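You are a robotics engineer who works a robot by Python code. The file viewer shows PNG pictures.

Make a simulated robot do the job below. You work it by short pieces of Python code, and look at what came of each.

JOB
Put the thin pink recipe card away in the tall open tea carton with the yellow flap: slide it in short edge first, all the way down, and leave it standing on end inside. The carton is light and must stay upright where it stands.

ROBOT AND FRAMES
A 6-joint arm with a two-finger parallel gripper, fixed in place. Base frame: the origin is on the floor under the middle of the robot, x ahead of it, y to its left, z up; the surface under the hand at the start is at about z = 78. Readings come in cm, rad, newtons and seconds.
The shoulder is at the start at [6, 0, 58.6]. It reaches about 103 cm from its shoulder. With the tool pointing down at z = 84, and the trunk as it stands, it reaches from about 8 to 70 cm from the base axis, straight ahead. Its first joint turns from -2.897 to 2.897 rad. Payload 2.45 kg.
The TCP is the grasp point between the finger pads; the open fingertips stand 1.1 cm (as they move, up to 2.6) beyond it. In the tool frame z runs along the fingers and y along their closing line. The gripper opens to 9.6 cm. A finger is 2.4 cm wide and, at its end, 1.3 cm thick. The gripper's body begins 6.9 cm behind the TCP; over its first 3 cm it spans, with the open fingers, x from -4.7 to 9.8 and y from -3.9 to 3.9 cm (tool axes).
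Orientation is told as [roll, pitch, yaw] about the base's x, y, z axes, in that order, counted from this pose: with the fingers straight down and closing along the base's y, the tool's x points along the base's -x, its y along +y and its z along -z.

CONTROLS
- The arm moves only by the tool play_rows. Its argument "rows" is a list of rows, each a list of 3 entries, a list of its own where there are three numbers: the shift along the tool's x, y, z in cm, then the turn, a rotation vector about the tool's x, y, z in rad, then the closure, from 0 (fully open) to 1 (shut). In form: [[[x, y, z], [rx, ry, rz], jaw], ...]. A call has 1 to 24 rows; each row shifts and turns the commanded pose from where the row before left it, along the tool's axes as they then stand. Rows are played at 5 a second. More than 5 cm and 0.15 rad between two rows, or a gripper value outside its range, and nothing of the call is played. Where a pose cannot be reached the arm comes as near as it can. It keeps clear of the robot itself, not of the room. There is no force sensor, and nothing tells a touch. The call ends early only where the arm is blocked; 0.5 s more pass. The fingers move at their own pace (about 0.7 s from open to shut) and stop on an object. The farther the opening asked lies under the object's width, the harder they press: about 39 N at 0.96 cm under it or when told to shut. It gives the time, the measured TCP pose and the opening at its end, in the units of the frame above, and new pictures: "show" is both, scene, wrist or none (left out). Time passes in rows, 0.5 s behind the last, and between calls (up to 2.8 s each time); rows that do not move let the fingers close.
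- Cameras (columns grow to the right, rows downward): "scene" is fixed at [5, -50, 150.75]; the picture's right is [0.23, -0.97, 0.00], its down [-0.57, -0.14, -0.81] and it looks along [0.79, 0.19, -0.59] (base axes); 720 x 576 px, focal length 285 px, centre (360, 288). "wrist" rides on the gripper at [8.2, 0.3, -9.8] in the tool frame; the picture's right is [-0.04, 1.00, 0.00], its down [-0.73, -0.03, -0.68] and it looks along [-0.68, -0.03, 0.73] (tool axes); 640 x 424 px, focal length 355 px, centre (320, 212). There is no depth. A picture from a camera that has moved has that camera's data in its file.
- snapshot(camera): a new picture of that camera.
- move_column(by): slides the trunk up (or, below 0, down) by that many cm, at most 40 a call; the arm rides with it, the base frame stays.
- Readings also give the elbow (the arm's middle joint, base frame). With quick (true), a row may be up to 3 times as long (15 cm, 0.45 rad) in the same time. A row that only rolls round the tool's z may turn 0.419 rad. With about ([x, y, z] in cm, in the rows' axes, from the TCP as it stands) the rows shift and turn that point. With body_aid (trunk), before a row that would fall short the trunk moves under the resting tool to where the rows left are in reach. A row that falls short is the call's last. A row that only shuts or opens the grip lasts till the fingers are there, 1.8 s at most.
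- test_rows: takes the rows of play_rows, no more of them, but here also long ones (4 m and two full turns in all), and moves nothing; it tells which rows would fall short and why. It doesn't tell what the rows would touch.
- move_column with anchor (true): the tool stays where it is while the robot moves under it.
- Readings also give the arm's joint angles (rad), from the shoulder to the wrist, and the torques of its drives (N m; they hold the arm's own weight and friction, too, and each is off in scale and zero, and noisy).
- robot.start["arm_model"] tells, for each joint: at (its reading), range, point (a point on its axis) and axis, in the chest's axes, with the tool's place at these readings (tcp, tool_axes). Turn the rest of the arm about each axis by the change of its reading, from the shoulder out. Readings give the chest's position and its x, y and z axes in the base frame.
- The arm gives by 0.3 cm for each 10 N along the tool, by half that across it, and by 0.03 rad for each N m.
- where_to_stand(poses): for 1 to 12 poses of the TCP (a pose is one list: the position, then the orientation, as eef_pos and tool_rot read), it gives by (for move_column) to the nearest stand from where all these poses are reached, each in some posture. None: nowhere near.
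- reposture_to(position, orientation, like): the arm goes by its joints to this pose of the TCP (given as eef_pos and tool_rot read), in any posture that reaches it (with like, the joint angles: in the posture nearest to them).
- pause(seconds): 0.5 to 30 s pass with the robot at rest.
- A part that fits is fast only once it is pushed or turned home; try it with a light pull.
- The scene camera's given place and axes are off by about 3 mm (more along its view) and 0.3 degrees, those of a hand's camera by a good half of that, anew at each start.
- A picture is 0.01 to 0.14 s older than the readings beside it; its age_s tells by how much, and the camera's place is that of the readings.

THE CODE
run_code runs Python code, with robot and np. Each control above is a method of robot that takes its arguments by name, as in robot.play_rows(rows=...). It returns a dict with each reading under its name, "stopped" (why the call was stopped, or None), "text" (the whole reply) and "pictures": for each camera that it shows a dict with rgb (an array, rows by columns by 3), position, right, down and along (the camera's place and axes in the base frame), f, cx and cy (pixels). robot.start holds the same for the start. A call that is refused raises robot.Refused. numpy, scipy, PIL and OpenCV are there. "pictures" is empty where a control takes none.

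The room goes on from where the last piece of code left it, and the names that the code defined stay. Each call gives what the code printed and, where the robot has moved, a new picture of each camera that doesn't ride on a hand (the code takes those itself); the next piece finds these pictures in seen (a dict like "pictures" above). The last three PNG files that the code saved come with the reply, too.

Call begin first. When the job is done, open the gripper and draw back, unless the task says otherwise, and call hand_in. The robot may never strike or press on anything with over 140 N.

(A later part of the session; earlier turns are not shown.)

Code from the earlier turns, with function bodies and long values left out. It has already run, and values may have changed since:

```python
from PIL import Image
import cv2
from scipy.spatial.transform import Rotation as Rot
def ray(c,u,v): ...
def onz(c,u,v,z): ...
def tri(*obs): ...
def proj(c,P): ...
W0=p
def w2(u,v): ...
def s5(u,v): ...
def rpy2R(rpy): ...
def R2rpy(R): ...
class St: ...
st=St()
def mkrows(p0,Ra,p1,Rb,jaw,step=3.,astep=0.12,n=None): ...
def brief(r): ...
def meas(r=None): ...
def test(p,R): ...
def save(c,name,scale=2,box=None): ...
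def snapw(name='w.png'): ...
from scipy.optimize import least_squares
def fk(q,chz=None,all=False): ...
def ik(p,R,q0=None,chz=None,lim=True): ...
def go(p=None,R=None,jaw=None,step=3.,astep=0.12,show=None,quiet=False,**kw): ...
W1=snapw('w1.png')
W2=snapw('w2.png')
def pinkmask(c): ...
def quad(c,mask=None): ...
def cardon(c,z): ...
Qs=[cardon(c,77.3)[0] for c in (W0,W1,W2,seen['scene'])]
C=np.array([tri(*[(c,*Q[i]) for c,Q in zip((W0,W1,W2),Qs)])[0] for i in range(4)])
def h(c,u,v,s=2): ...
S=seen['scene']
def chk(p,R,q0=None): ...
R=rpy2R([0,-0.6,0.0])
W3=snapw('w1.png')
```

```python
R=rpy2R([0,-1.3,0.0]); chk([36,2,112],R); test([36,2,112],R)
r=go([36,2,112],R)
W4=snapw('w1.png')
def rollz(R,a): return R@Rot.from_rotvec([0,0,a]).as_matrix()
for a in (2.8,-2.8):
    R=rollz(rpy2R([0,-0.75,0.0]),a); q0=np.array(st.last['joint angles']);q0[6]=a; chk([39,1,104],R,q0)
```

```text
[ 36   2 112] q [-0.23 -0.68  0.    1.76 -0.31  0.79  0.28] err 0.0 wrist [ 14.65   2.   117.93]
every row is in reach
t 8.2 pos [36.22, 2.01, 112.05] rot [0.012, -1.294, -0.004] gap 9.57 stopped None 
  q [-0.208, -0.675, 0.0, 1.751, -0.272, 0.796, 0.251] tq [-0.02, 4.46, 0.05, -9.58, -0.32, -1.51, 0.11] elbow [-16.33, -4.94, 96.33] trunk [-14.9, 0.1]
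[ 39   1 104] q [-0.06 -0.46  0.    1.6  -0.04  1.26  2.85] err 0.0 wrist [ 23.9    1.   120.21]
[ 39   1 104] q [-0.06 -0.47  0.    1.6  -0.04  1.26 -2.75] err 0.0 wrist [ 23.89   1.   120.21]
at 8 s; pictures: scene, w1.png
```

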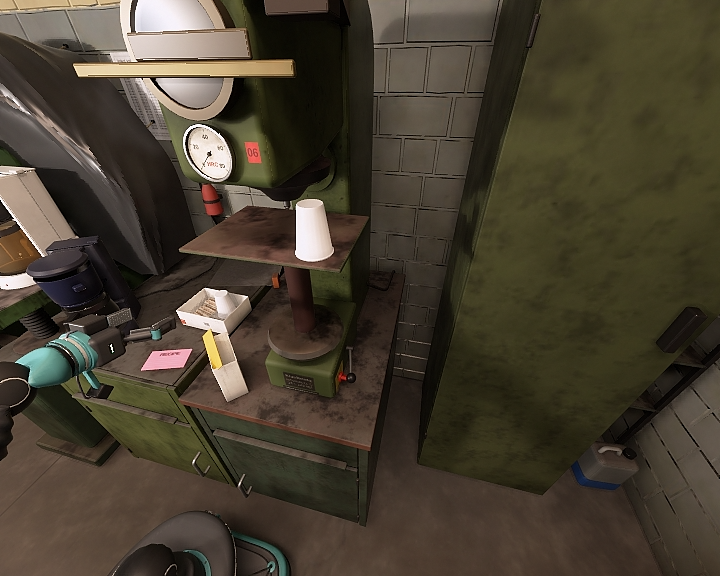

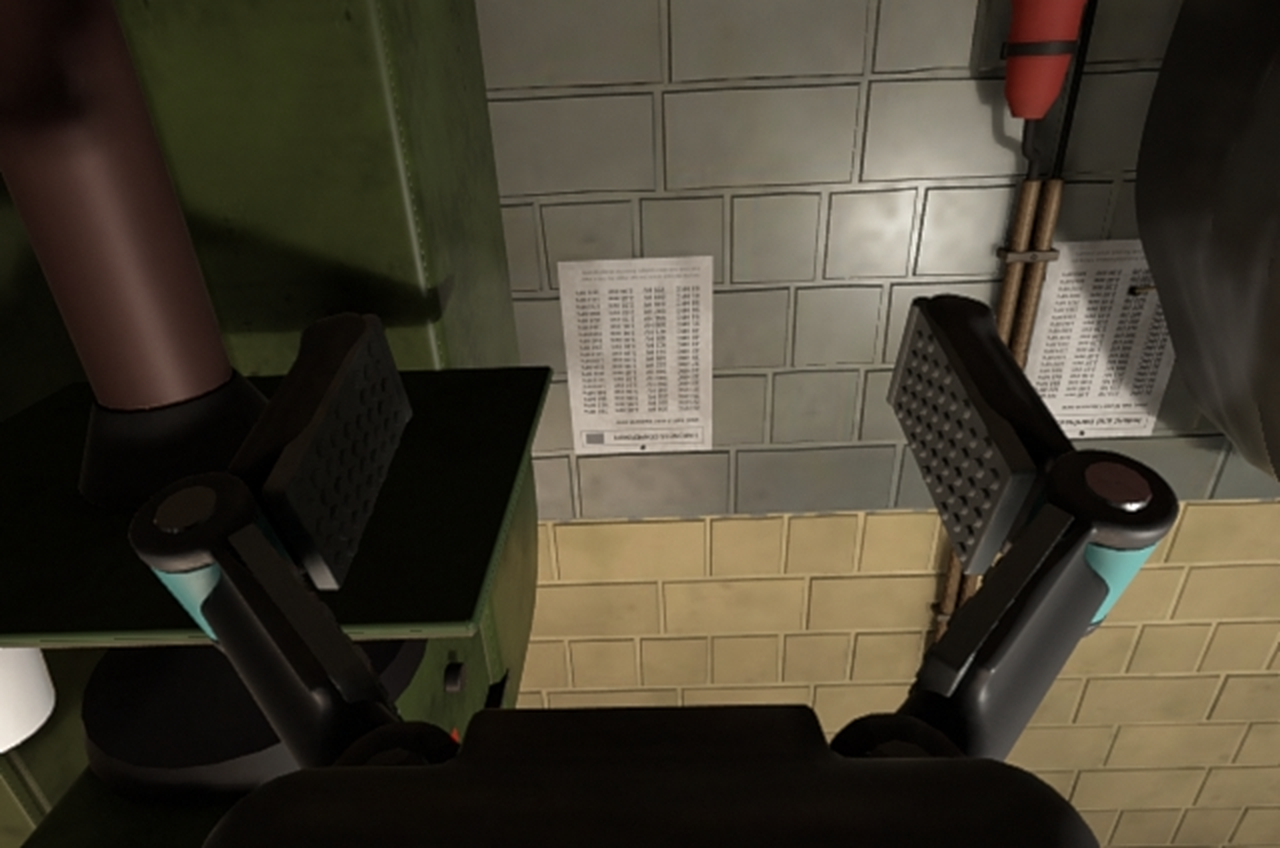

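```python
print('plate FL',*tri(h(W4,474,634),(S,179,250.5)))
print('plate BL',*tri(h(W4,551,368),(S,247.5,207)))
go([33,2,108],rpy2R([0,-0.9,0]))
R=rollz(rpy2R([0,-0.9,0.0]),1.4); go(None,R,astep=0.14)
R=rollz(rpy2R([0,-0.8,0.0]),2.75); go(None,R,astep=0.14)
go([39,0,106],R)
W5=snapw('w1.png')
```

```text
plate FL [ 43.98  -4.77 124.58] [0.34 0.34]
plate BL [ 68.4   -4.75 124.34] [0.22 0.22]
t 9.4 pos [33.01, 2.07, 108.08] rot [0.003, -0.903, 0.004] gap 9.57 stopped None 
  q [-0.188, -0.606, 0.0, 1.609, -0.148, 1.246, 0.162] tq [0.78, 4.65, 0.18, -9.17, -0.11, -1.12, 0.06] elbow [-14.18, -3.85, 97.88] trunk [-14.9, 0.1]
t 11.9 pos [33.14, 2.08, 108.08] rot [0.891, -0.128, -1.463] gap 9.57 stopped None 
  q [-0.197, -0.604, 0.0, 1.607, -0.157, 1.251, 1.576] tq [0.47, 3.77, 0.21, -8.61, -0.12, -1.26, 0.03] elbow [-14.04, -3.91, 97.91] trunk [-14.9, 0.1]
t 14.3 pos [33.19, 2.07, 108.04] rot [0.371, 0.725, -2.604] gap 9.57 stopped None 
  q [-0.166, -0.55, 0.0, 1.534, -0.115, 1.367, 2.887] tq [0.44, 2.36, 0.04, -8.67, -0.2, -1.18, 0.06] elbow [-12.43, -3.0, 98.99] trunk [-14.9, 0.1]
t 15.3 pos [39.14, -0.0, 105.93] rot [0.369, 0.722, -2.612] gap 9.57 stopped None 
  q [0.005, -0.463, 0.0, 1.56, 0.005, 1.248, 2.745] tq [-0.12, -0.17, 0.17, -9.38, -0.07, -1.19, 0.1] elbow [-9.02, 0.06, 100.48] trunk [-14.9, 0.1]
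at 15 s; pictures: scene, w1.png
```

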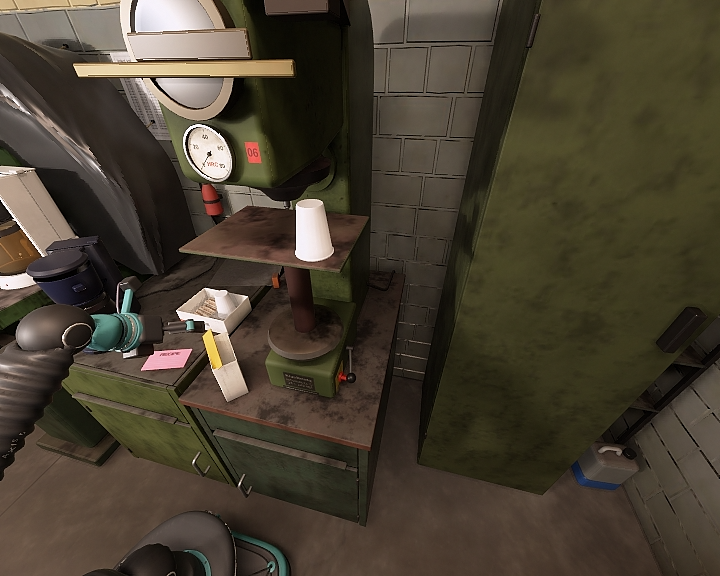

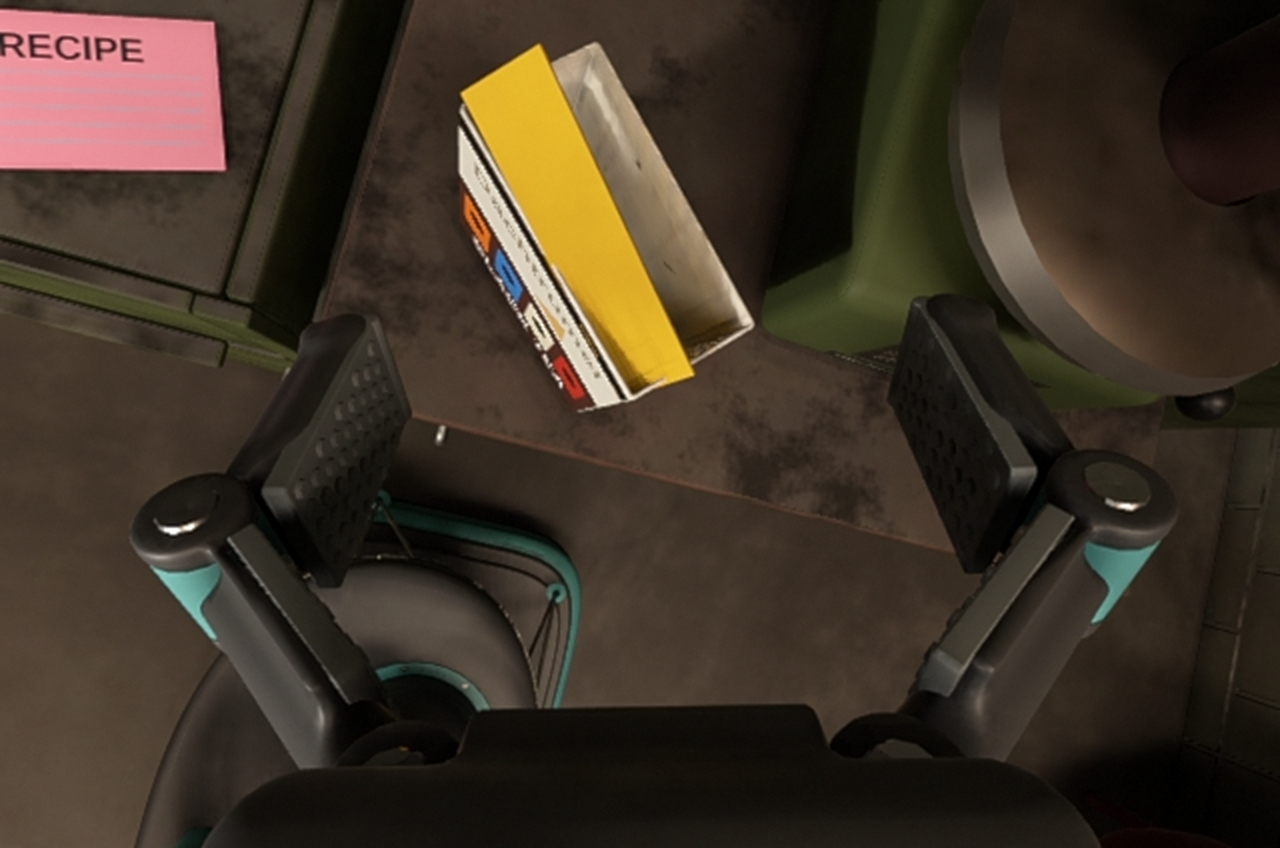

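```python
R=st.R
chk([43,-7,102],R)
go([42,-7,102],R)
W6=snapw('w1.png')
go([37,-12,100],R)
W7=snapw('w2.png')
save(W6,'a.png',4,(140,0,460,240))
```

```text
[ 43  -7 102] q [ 0.32 -0.4   0.    1.65  0.25  1.14  2.42] err 0.0 wrist [ 27.1   -7.   117.44]
t 16.4 pos [42.09, -6.91, 101.99] rot [0.369, 0.724, -2.609] gap 9.57 stopped None 
  q [0.335, -0.424, 0.0, 1.656, 0.264, 1.155, 2.403] tq [-0.04, -2.0, 0.19, -10.14, 0.3, -1.14, 0.08] elbow [-6.63, 4.31, 100.68] trunk [-14.9, 0.1]
STOPPED clock: 17.1
eef_pos: [39.55, -9.59, 100.89]
tool_rot: [0.37, 0.728, -2.611]
finger_gap: 9.57
joint angles: [0.499, -0.464, 0.0, 1.712, 0.38, 1.187, 2.239]
joint torques: [0.06, -0.42, 0.0, -10.81, 0.44, -0.92, 0.1]
elbow: [-7.27, 7.38, 100.51]
out of reach, approached as far as the arm can: row 2 (row 2: the arm would meet the robot's body; short by 1.1 cm and 0.0 rad)
joints allow a turn about the tool's z of: [0.698, -5.236]
trunk travel left (down, up): [-14.9, 0.1]
chest position: [-0.01, 0.02, 61.41]
chest axes: [[1.0, 0.0, 0.0], [0.0, 1.0, -0.0001], [0.0, 0.0001, 1.0]]
Traceback (most recent call last):
  File "code11", line 6, in <module>
    go([37,-12,100],R)
    ~~^^^^^^^^^^^^^^^^
  File "code4", line 35, in go
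    print('STOPPED',r['text']); st.p,st.R=meas(r); st.jaw=jaw; raise RuntimeError('stopped')
                                                               ^^^^^^^^^^^^^^^^^^^^^^^^^^^^^
RuntimeError: stopped
at 17 s; pictures: scene, w1.png
```

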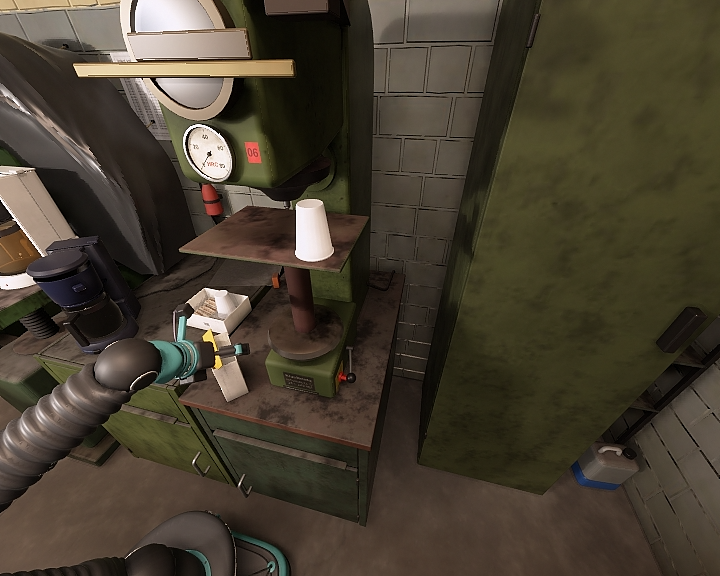

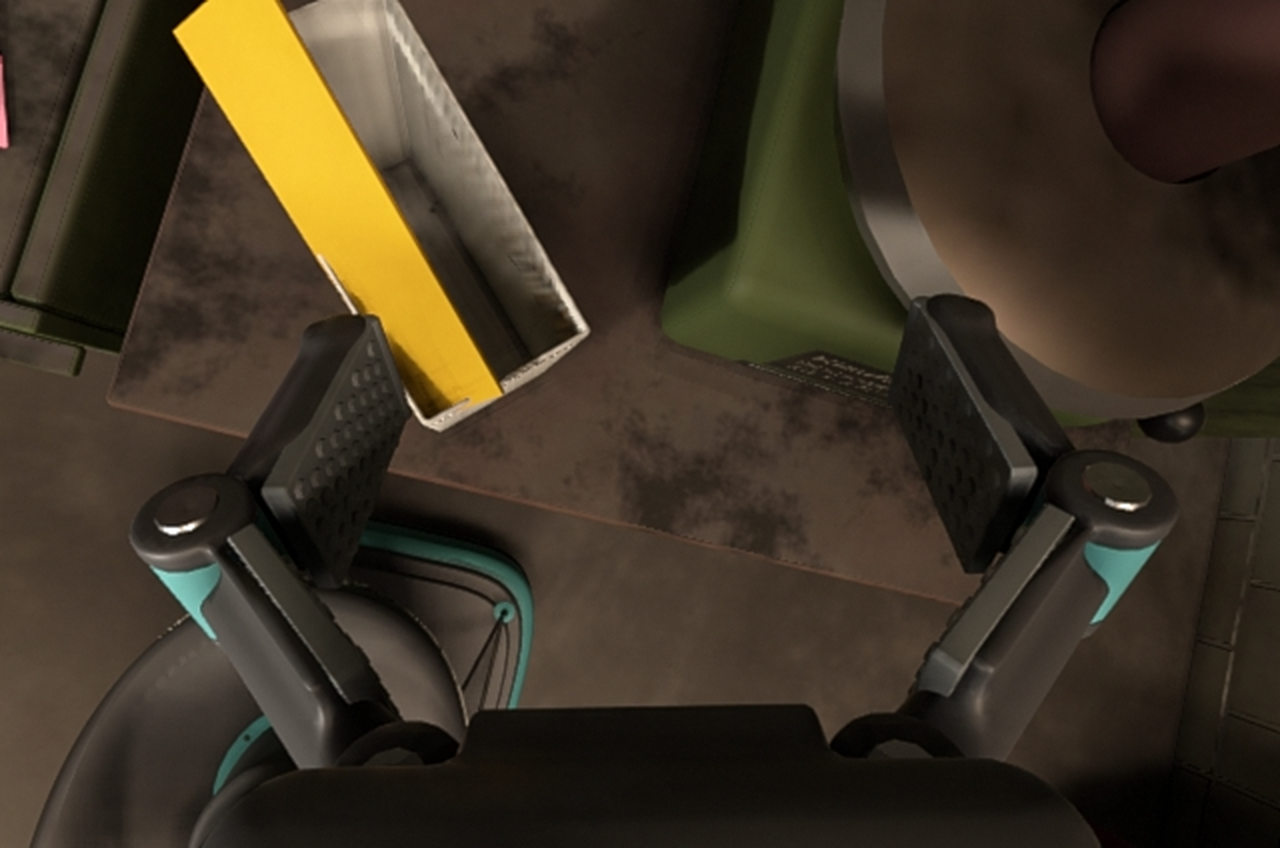

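```python
W7=snapw('w2.png')
save(W5,'a.png',5,(210,10,400,220))
save(W7,'b.png',4,(60,0,330,220))
```

```text
at 17 s; pictures: w2.png, a.png, b.png
```

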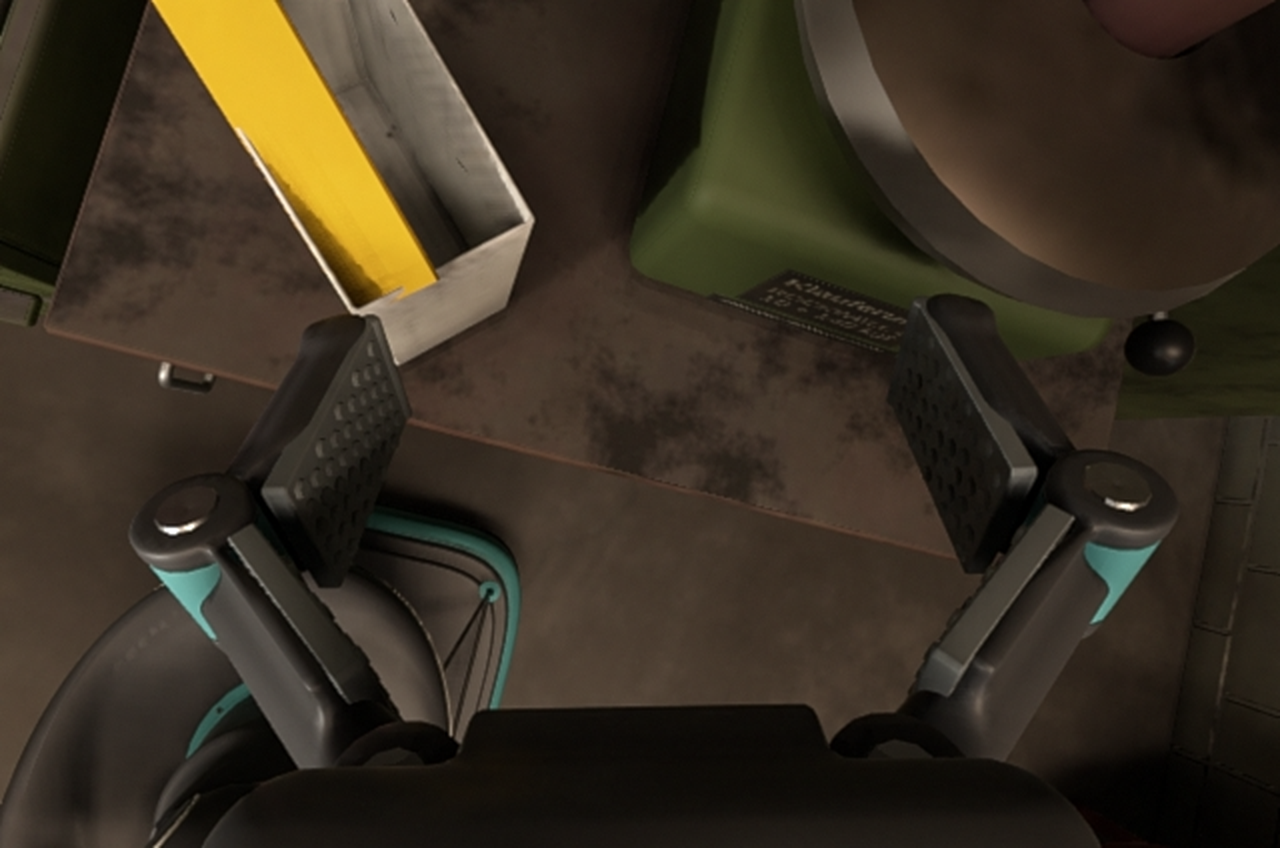

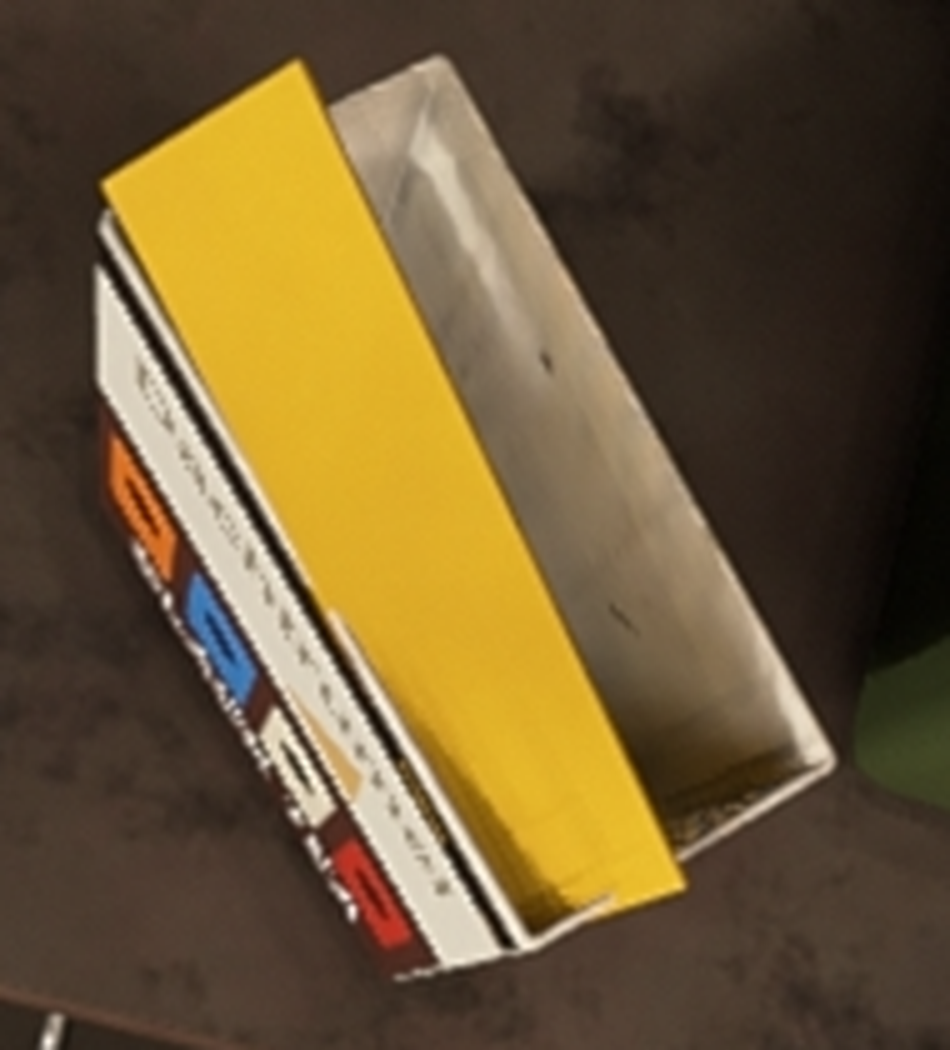

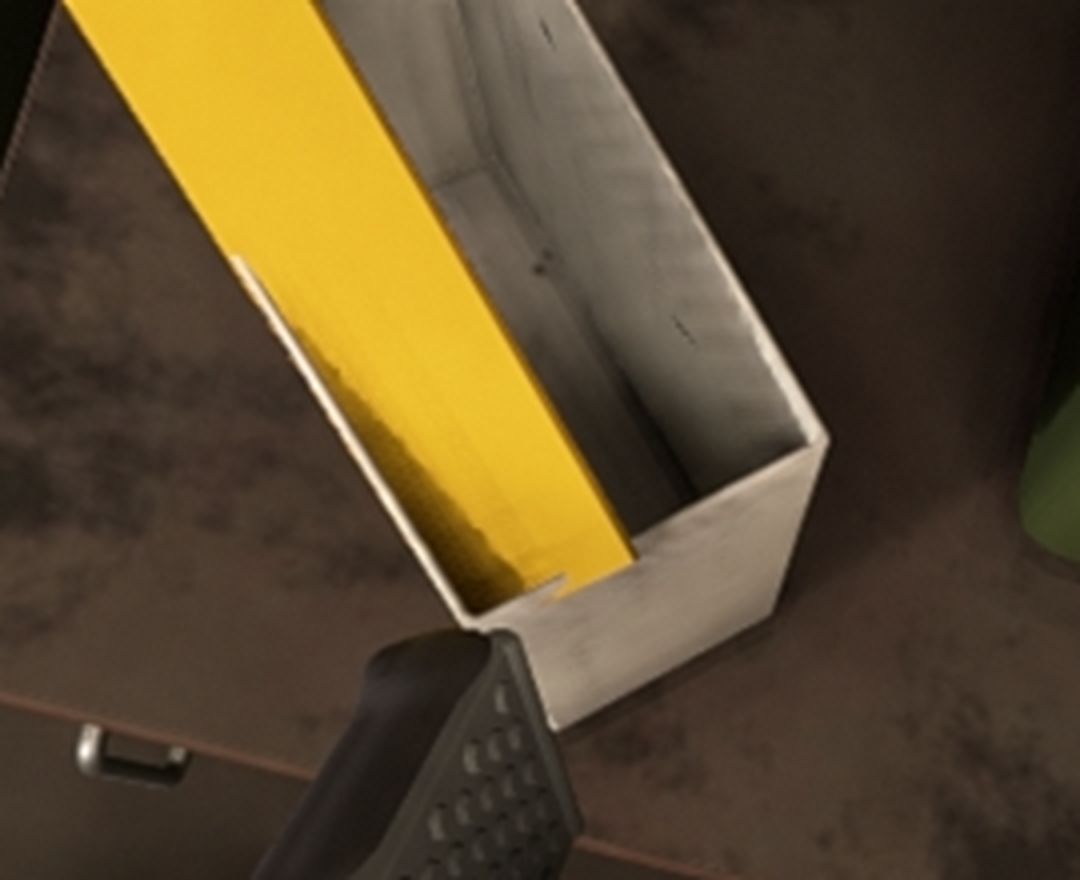

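```python
def z5(u,v): return (W5,210+(u+.5)/5-.5,10+(v+.5)/5-.5)
def z7(u,v): return (W7,60+(u+.5)/4-.5,(v+.5)/4-.5)
obs={'NL':[h(W0,139,94),z5(525,951),h(W6,437,431),z7(468,630)],
'NR':[h(W0,64,276),z5(834,766),h(W6,590,331),z7(829,439),h(W3,354,72)],
'FL':[h(W0,598,400),z5(100,222),h(W3,688,132)],
'FR':[z5(443,55),s5(637,362),h(W1,122,595)],
'flapN':[h(W0,66,180),z5(687,886),h(W6,503,395),z7(638,560),h(W3,383,33)],
'flapF':[h(W0,512,529),z5(299,58),h(W3,641,223),h(W1,60,642)],
'flapFL':[h(W0,594,429),z5(101,184),h(W3,689,158),h(W6,174,33)],
'botNL':[z5(395,980),z7(553,729),s5(640,710)],
'botNR':[z7(773,612),s5(743,660)],
'inFR':[z7(490,163),h(W6,408,160)],
'botFL':[h(W1,313,294),h(W0,611,183)]}
K={}
for k,o in obs.items():
    K[k],e=tri(*o);print(k,K[k],e)
ua=(K['FL']-K['NL'])+(K['FR']-K['NR']);ua[2]=0;ua/=np.linalg.norm(ua);va=np.array([ua[1],-ua[0],0])
cc=(K['FL']+K['NL']+K['FR']+K['NR'])/4
print(np.degrees(np.arctan2(ua[1],ua[0])),cc)
for k in K: print(k,round((K[k]-cc)@ua,2),round((K[k]-cc)@va,2),round(K[k][2],2))
```

```text
NL [40.6  -3.09 91.45] [0.29 0.07 0.3  0.17]
NR [44.8  -7.04 91.91] [0.26 0.16 0.1  0.14 0.24]
FL [48.98  5.91 92.33] [0.24 0.25 0.05]
FR [53.98  1.62 91.38] [0.29 0.14 0.18]
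flapN [42.09 -4.89 92.68] [0.26 0.12 0.13 0.2  0.27]
flapF [50.63  3.75 95.52] [0.16 0.3  0.16 0.1 ]
flapFL [49.    5.84 93.48] [0.26 0.2  0.15 0.16]
botNL [40.67 -3.18 78.16] [0.09 0.29 0.37]
botNR [44.81 -7.27 78.32] [0.26 0.26]
inFR [53.36  1.99 77.11] [0.01 0.01]
botFL [49.27  6.12 78.15] [0.15 0.15]
45.16574586736076 [47.09 -0.65 91.77]
NL -6.3 -2.88 91.45
NR -6.15 2.88 91.91
FL 5.99 -3.29 92.33
FR 6.46 3.29 91.38
flapN -6.53 -0.56 92.68
flapF 5.62 -0.59 95.52
flapFL 5.95 -3.22 93.48
botNL -6.32 -2.77 78.16
botNR -6.3 3.05 78.32
inFR 6.29 2.59 77.11
botFL 6.34 -3.23 78.15
at 17 s; pictures: none, as the robot has not moved
```

```python
for i,n in enumerate('ABCD'):
    obs[n]=[(c,*Q[i]) for c,Q in zip((W0,W1,W2,S),Qs)]
obs['A'].append(h(W5,226,170));obs['B'].append(h(W5,214,21));obs['A'].append(h(W6,8,147))
obs['e1']=[h(W1,461,88),h(W2,442,372)]
obs['e2']=[h(W1,529,111),h(W2,507,385),h(W5,196,294)]
obs['e3']=[h(W1,509,116),h(W2,487,390),h(W5,226,298)]
obs['boxR']=[h(W1,497,492),h(W2,482,650),h(W0,742,428),h(W3,765,80)]
obs['boxL']=[h(W1,822,494),h(W2,788,654),h(W3,1050,79)]
obs['plFL']=[h(W4,474,634),(S,179,250.5)]
def Rc(c): return np.array([c['right'],c['down'],c['along']]).T
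def adj(c,d):
    R=Rc(c);R2=R@Rot.from_rotvec(d[3:]).as_matrix();o=dict(c)
    o['position']=np.array(c['position'])+R@d[:3];o['right'],o['down'],o['along']=R2.T;return o
def isS(c): return c['f']<300
def bundle(obs):
    names=list(obs);cams=[]
    for o in obs.values():
        for c,_,_ in o:
            if not isS(c) and not any(c is k for k in cams): cams.append(c)
    X0=np.array([tri(*obs[n])[0] for n in names]);nc=len(cams)
    def f(x):
        dw,ds=x[:6],x[6:12];dv=x[12:12+6*nc].reshape(-1,6);X=x[12+6*nc:].reshape(-1,3)
        cs={id(c):adj(c,dw+dv[i]) for i,c in enumerate(cams)};sc=adj(S,ds)
        r=[dw/np.r_[[.18]*3,[.003]*3],ds/np.r_[.3,.3,.6,[.005]*3],(dv/np.r_[[.05]*3,[.002]*3]).ravel()]
        for n,P in zip(names,X):
            for c,u,v in obs[n]: r.append((proj(sc if isS(c) else cs[id(c)],P)-[u,v])/(0.4 if n in 'ABCD' else 0.9))
        I={n:P for n,P in zip(names,X)}
        r.append(np.array([I[a][2]-I['A'][2] for a in 'BCD'])/0.02)
        return np.concatenate(r)
    s=least_squares(f,np.r_[np.zeros(12+6*nc),X0.ravel()],loss='soft_l1',f_scale=1.5,x_scale='jac')
    cov=np.linalg.inv(s.jac.T@s.jac);sd=np.sqrt(np.diag(cov))
    return s.x[:6],s.x[6:12],dict(zip(names,s.x[12+6*nc:].reshape(-1,3))),s,sd
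DW,DS,K,sol,sd=bundle(obs)
print(DW[:3],DW[3:]*1000,sd[:3],sd[3:6]*1000,DS[:3],DS[3:]*1000,np.sqrt(np.mean(sol.fun**2)))
ua=(K['FL']-K['NL'])+(K['FR']-K['NR']);ua[2]=0;ua/=np.linalg.norm(ua);va=np.array([ua[1],-ua[0],0])
cc=(K['FL']+K['NL']+K['FR']+K['NR'])/4
print(np.degrees(np.arctan2(ua[1],ua[0])),cc)
for k in K: print(k,K[k],round((K[k]-cc)@ua,2),round((K[k]-cc)@va,2))
def Rzx(z,x):
    z=np.array(z,float);z/=np.linalg.norm(z);x=np.array(x,float);x=x-z*(x@z);x/=np.linalg.norm(x);return np.array([x,np.cross(z,x),z]).T
def Rgr(psi,side=1): 
    a=np.radians(psi);return Rzx([np.cos(a),np.sin(a),0],side*np.array([-np.sin(a),np.cos(a),0]))
def Rin(t):
    a=np.radians(t);return Rzx(ua*np.sin(a)+np.array([0,0,-np.cos(a)]),ua*np.cos(a)+np.array([0,0,np.sin(a)]))
def pose(p,R): return [float(x) for x in p]+[float(x) for x in R2rpy(R)]
for psi in (0,-10,-25):
    print(psi,robot.where_to_stand(poses=[pose([37.5,28,78.2],Rgr(psi)),pose([32,29,78.2],Rgr(psi))])['text'])
for t in (35,45):
    print(t,robot.where_to_stand(poses=[pose([45,-4.5,106],Rin(t)),pose([45,-4.5,91.5],Rin(t))])['text'])
    chk([45,-4.5,106],Rin(t));chk([45,-4.5,91.5],Rin(t))
```

```text
[-0.14 -0.09 -0.25] [-1.6   1.38 -0.07] [0.06 0.07 0.14] [1.73 1.64 2.15] [-0.2  -0.02 -0.68] [-1.54 -0.16  0.31] 0.7474313290083544
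45.40365054461332 [46.98 -0.53 91.97]
NL [40.53 -2.88 91.99] -6.21 -2.94
NR [44.73 -6.99 91.99] -6.18 2.94
FL [49.07  5.93 92.17] 6.06 -3.05
FR [53.58  1.83 91.75] 6.32 3.05
flapN [42.   -4.83 92.77] -6.56 -0.52
flapF [50.48  3.72 95.62] 5.49 -0.49
flapFL [48.98  5.89 93.49] 5.98 -3.09
botNL [40.53 -2.91 78.21] -6.22 -2.92
botNR [44.66 -7.03 78.17] -6.26 2.92
inFR [53.2   2.01 77.66] 6.18 2.65
botFL [49.27  5.88 77.82] 6.17 -2.87
A [47.87 17.63 78.25] 13.56 -12.11
B [55.09 20.11 78.25] 20.39 -8.71
C [50.99 32.19 78.25] 26.12 -20.11
D [43.73 29.67 78.24] 19.22 -23.51
e1 [40.4  14.93 78.08] 6.39 -15.54
e2 [41.42 17.45 77.85] 8.9 -16.58
e3 [41.81 16.42 77.32] 8.44 -15.57
boxR [63.46 12.24 78.22] 20.67 2.78
boxL [64.69 32.06 78.12] 35.64 -10.26
plFL [ 43.67  -4.66 124.61] -5.26 0.55
0 by: 0.0
-10 by: 0.0
-25 by: 0.0
35 by: 0.0
[ 45.   -4.5 106. ] q [ 0.42 -0.08  0.    1.18  0.58  1.76  2.12] err 0.0 wrist [ 36.08 -13.55 124.15]
[45.  -4.5 91.5] q [ 0.42 -0.21  0.    1.71  0.57  1.43  1.91] err 0.0 wrist [ 36.08 -13.55 109.65]
45 by: 0.0
[ 45.   -4.5 106. ] q [ 0.51 -0.14  0.    1.31  0.75  1.67  2.04] err 0.0 wrist [ 34.   -15.66 121.67]
[45.  -4.5 91.5] q [ 0.51 -0.24  0.    1.8   0.77  1.39  1.77] err 0.0 wrist [ 34.   -15.66 107.17]
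at 17 s; pictures: scene
```

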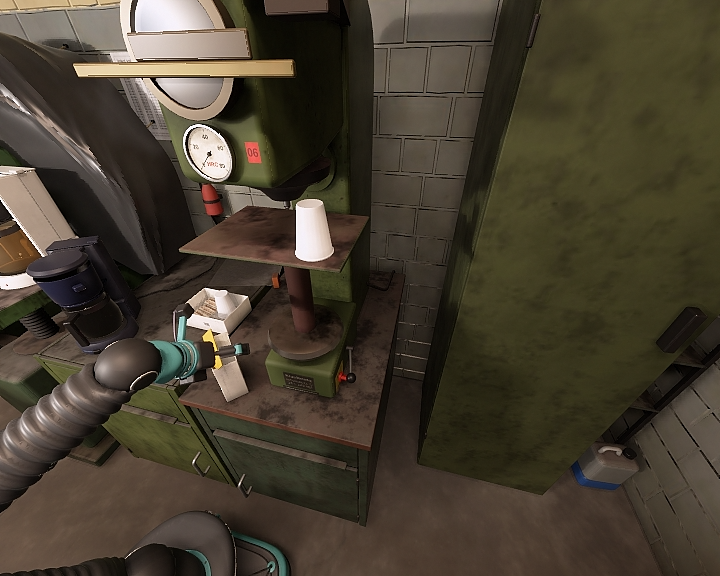

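```python
def snapw(name='w.png'):
    c=robot.snapshot(camera='wrist')['pictures']['wrist']; save(c,name); return adj(c,DW)
go([36,8,106],rollz(rpy2R([0,-0.8,0.0]),2.75),quiet=True)
go([36,16,104],rollz(rpy2R([0,-0.7,0.0]),1.3),astep=0.14,quiet=True)
go([40,22,97],rpy2R([0,-0.3,0.2]),astep=0.14,quiet=True)
cen=np.mean([K[n] for n in 'ABCD'],0);ax=(K['A']-K['D']+K['B']-K['C']);ax/=np.linalg.norm(ax)
hd=np.arctan2(ax[1],ax[0]);print(cen,np.degrees(hd))
P0=cen+ax*1.0
go([P0[0],P0[1],88],rpy2R([0,0,hd+np.pi/2]),jaw=0.5)
robot.pause(seconds=0.5)
W8=snapw()
```

```text
STOPPED clock: 18.8
eef_pos: [36.53, 4.48, 105.14]
tool_rot: [0.371, 0.723, -2.602]
finger_gap: 9.57
joint angles: [-0.29, -0.515, 0.0, 1.614, -0.208, 1.271, 3.012]
joint torques: [0.57, 2.13, 0.1, -9.49, -0.28, -1.15, 0.08]
elbow: [-9.98, -4.98, 99.3]
out of reach, approached as far as the arm can: row 6 (row 6: joint 6 at its end (1 is at the shoulder); short by 1.0 cm and 0.0 rad)
joints allow a turn about the tool's z of: [0.0, -5.934]
trunk travel left (down, up): [-14.9, 0.1]
chest position: [-0.01, 0.02, 61.41]
chest axes: [[1.0, 0.0, 0.0001], [0.0, 1.0, -0.0001], [-0.0001, 0.0001, 1.0]]
Traceback (most recent call last):
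  File "code15", line 4, in <module>
    go([36,8,106],rollz(rpy2R([0,-0.8,0.0]),2.75),quiet=True)
    ~~^^^^^^^^^^^^^^^^^^^^^^^^^^^^^^^^^^^^^^^^^^^^^^^^^^^^^^^
  File "code4", line 35, in go
    print('STOPPED',r['text']); st.p,st.R=meas(r); st.jaw=jaw; raise RuntimeError('stopped')
                                                               ^^^^^^^^^^^^^^^^^^^^^^^^^^^^^
RuntimeError: stopped
at 19 s; pictures: scene
```

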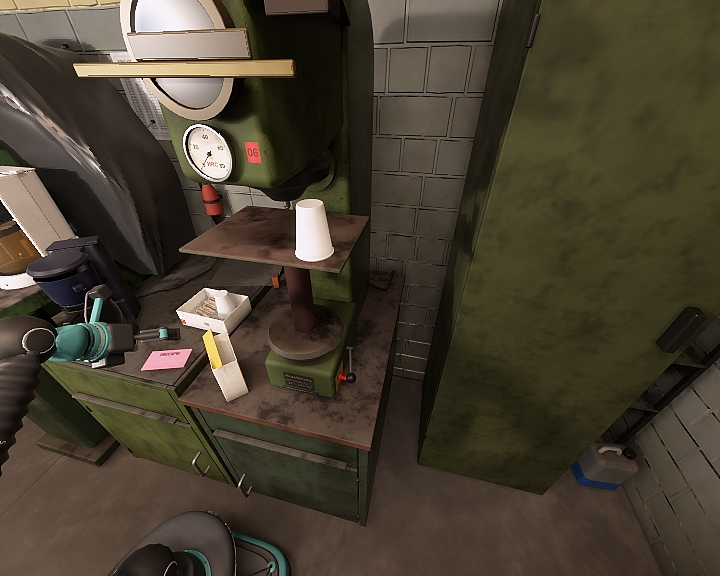

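```python
go0=go
def go(p=None,R=None,**kw):
    pp=st.p if p is None else np.array(p,float); RR=st.R if R is None else R
    rows=mkrows(st.p,st.R,pp,RR,st.jaw,3,0.12)
    if len(rows)>24: rows=mkrows(st.p,st.R,pp,RR,st.jaw,n=24)
    t=robot.test_rows(rows=rows)['text']
    if 'every row is in reach' not in t: print(t); raise RuntimeError('not in reach, not moved')
    return go0(p,R,**kw)
go([36,8,106],rollz(rpy2R([0,-0.7,0.0]),1.3),astep=0.14,quiet=True)
go([38,18,100],rpy2R([0,-0.3,0.2]),astep=0.14,quiet=True)
cen=np.mean([K[n] for n in 'ABCD'],0);ax=(K['A']-K['D']+K['B']-K['C']);ax/=np.linalg.norm(ax)
hd=np.arctan2(ax[1],ax[0]);print(cen,np.degrees(hd))
P0=cen+ax*1.0
go([P0[0],P0[1],88],rpy2R([0,0,hd+np.pi/2]),jaw=0.5)
robot.pause(seconds=0.5)
W8=snapw()
```

```text
[49.42 24.9  78.25] -71.13665588854336
t 25.6 pos [49.84, 23.86, 87.85] rot [0.002, 0.0, 0.332] gap 4.82 stopped None 
  q [-0.497, 0.204, 0.0, 1.241, 0.002, 1.696, 0.168] tq [-0.11, -17.34, 0.07, -10.26, -0.06, -0.06, 0.11] elbow [16.64, 6.08, 101.47] trunk [-14.9, 0.1]
at 26 s; pictures: scene, w.png
```

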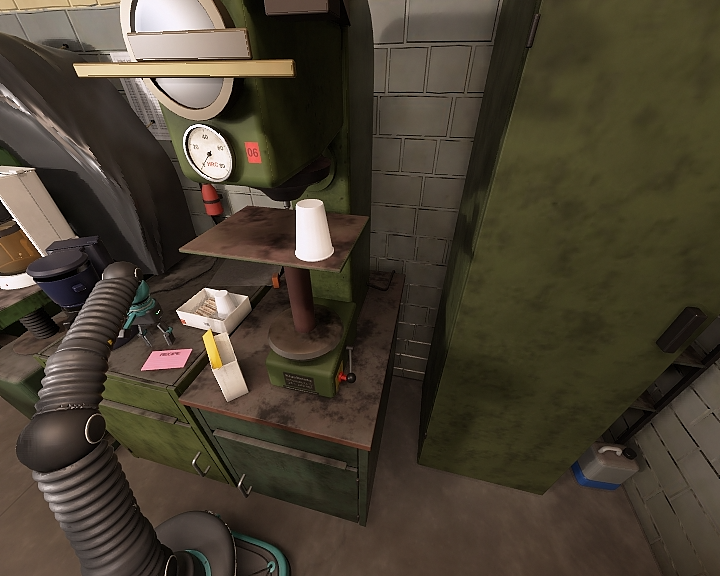

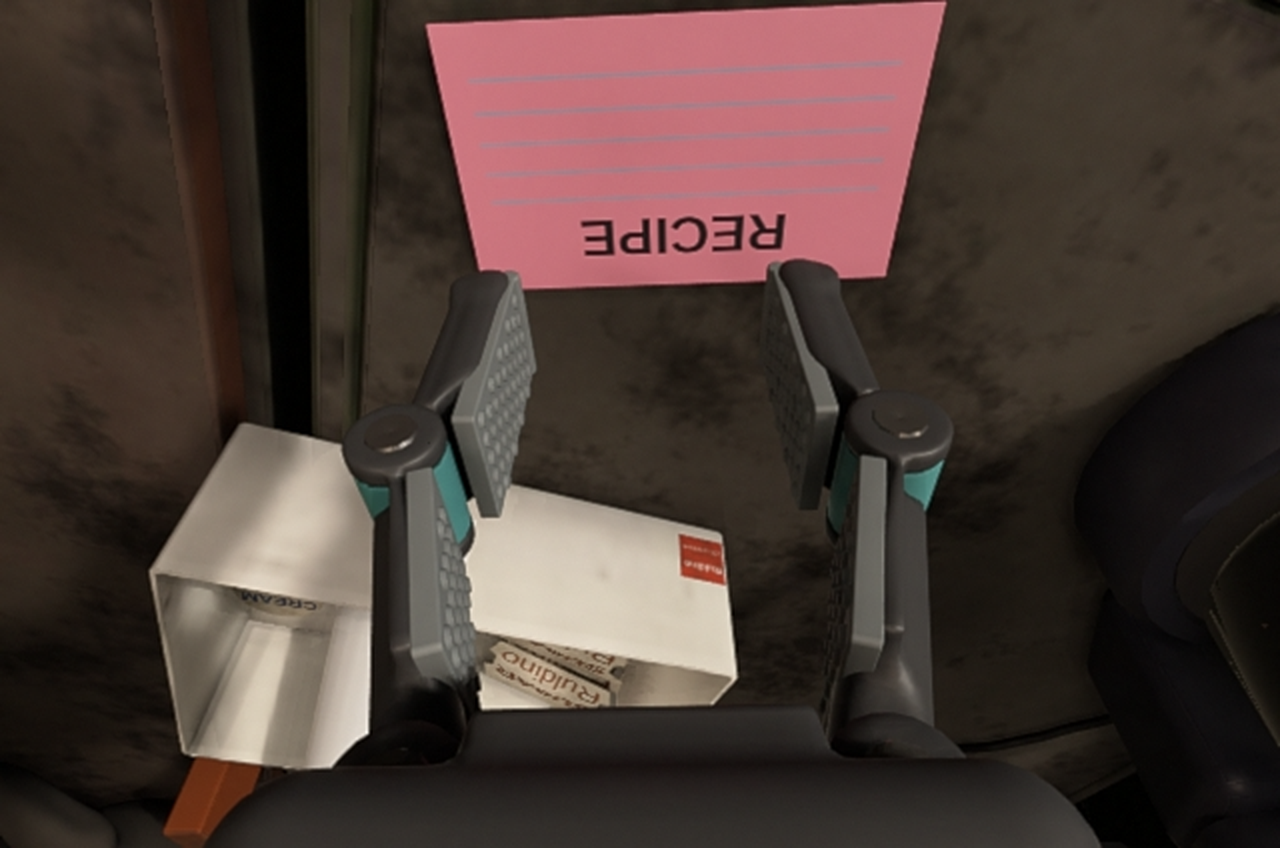

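```python
def toolcam(c,r=None):
    p,R=meas(r);o=dict(c);o['position']=R.T@(c['position']-p)
    for k in ('right','down','along'): o[k]=R.T@c[k]
    return o
TC=toolcam(W8);print(TC['position'],TC['right'],TC['down'],TC['along'])
def pairpt(a,b,gap,s=2):
    o,d1=ray(*h(TC,*a,s));_,d2=ray(*h(TC,*b,s))
    A=np.array([-d1,d2]).T;t=np.linalg.lstsq(A,[0,gap,0],rcond=None)[0]
    return o+t[0]*d1,o+t[1]*d2
for a,b in [((518,273),(768,266)),((536,372),(762,360)),((471,418),(818,408)),((500,515),(803,508))]: print(pairpt(a,b,4.82))
for a,b in [((377,317),(916,298)),((411,413),(888,398))]: print(pairpt(a,b,9.57))
Q,P=cardon(W8,78.25);print(P)
for z in (83,82,81.5,81.3,81.1,80.9):
    r=go([P0[0],P0[1],z],quiet=True);print(z,r['eef_pos'],r['tool_rot'],r['finger_gap'],r['joint torques'])
W9=snapw()
```

```text
[ 8.41  0.29 -9.89] [-0.04  1.   -0.  ] [-0.73 -0.03 -0.68] [-0.68 -0.03  0.73]
(array([ 1.3 , -2.35,  2.17]), array([1.27, 2.47, 2.16]))
(array([-1.01, -2.3 ,  2.  ]), array([-0.93,  2.52,  2.07]))
(array([ 1.82, -2.33, -2.56]), array([ 1.82,  2.49, -2.56]))
(array([-0.29, -2.29, -2.56]), array([-0.29,  2.53, -2.56]))
(array([ 1.34, -4.7 ,  0.74]), array([1.37, 4.87, 0.76]))
(array([-1.01, -4.71,  0.79]), array([-1.  ,  4.86,  0.81]))
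[[47.79 17.71 78.25]
 [54.26 19.93 78.25]
 [50.88 32.2  78.25]
 [43.64 29.66 78.25]]
83 [49.77, 23.96, 82.9] [0.002, 0.0, 0.332] 4.82 [0.42, -17.88, 0.11, -10.63, 0.04, 0.04, 0.08]
82 [49.99, 23.93, 81.95] [0.002, 0.0, 0.332] 4.82 [0.59, -17.75, 0.24, -9.99, 0.03, -0.1, 0.06]
81.5 [49.85, 24.02, 81.3] [0.002, 0.0, 0.332] 4.82 [0.92, -17.71, 0.04, -9.98, 0.05, -0.07, 0.04]
81.3 [49.91, 24.01, 81.25] [0.002, -0.002, 0.332] 4.82 [0.22, -16.97, 0.11, -10.06, 0.0, -0.03, 0.05]
81.1 [49.86, 24.06, 81.06] [0.002, 0.0, 0.332] 4.82 [0.33, -17.4, 0.36, -9.88, 0.03, -0.03, 0.07]
80.9 [49.64, 24.05, 80.79] [0.002, 0.0, 0.332] 4.82 [0.12, -17.57, 0.15, -10.13, 0.0, -0.09, 0.09]
at 30 s; pictures: scene, w.png
```

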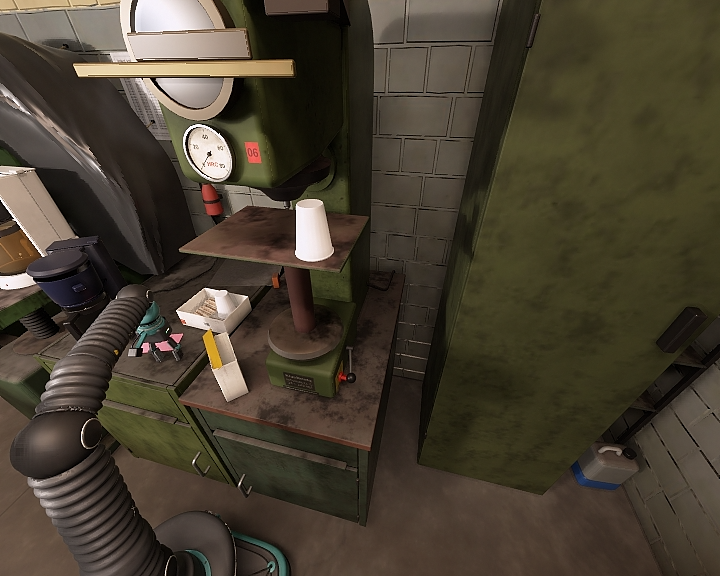

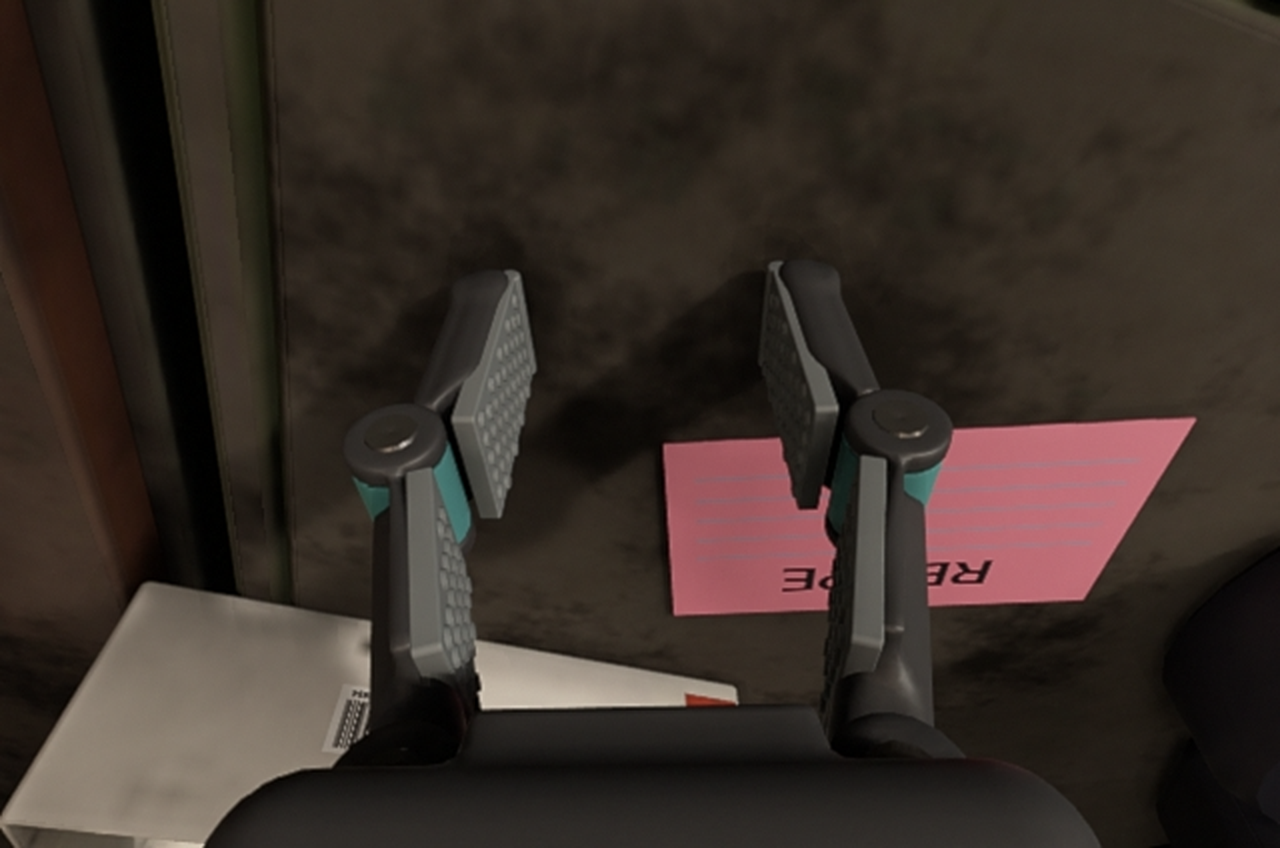

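```python
print(np.array([onz(*h(W9,*u),78.25) for u in [(664,443),(674,615),(1085,600),(1195,418)]]))
go([P0[0],P0[1],86],quiet=True)
go([46,25,93])
W10=snapw()
Q,P=cardon(W10,78.25);print(P,[round(np.linalg.norm(P[i]-P[i-1]),2) for i in range(4)])
r=robot.pause(seconds=2)
W11=snapw()
Q,P=cardon(W11,78.25);print(P)
S2=robot.snapshot(camera='scene')['pictures']['scene']
a=np.hstack([S['rgb'][270:420,110:290],S2['rgb'][270:420,110:290]])
Image.fromarray(a).resize((1440,600),Image.LANCZOS).save('a.png')
```

```text
[[53.26 25.44 78.25]
 [60.43 28.11 78.25]
 [55.98 40.05 78.25]
 [48.85 37.24 78.25]]
t 32.3 pos [46.03, 25.07, 92.85] rot [0.0, -0.002, 0.332] gap 4.82 stopped None 
  q [-0.559, 0.169, 0.0, 1.148, 0.0, 1.82, 0.227] tq [0.46, -16.64, 0.24, -9.31, 0.07, 0.1, 0.05] elbow [15.57, 5.79, 101.56] trunk [-14.9, 0.1]
[[53.26 25.51 78.25]
 [60.42 28.2  78.25]
 [57.86 35.07 78.25]
 [51.03 31.51 78.25]] [np.float64(6.41), np.float64(7.65), np.float64(7.33), np.float64(7.7)]
[[53.28 25.52 78.25]
 [60.44 28.19 78.25]
 [57.88 35.1  78.25]
 [51.03 31.52 78.25]]
at 34 s; pictures: scene, w.png, a.png
```

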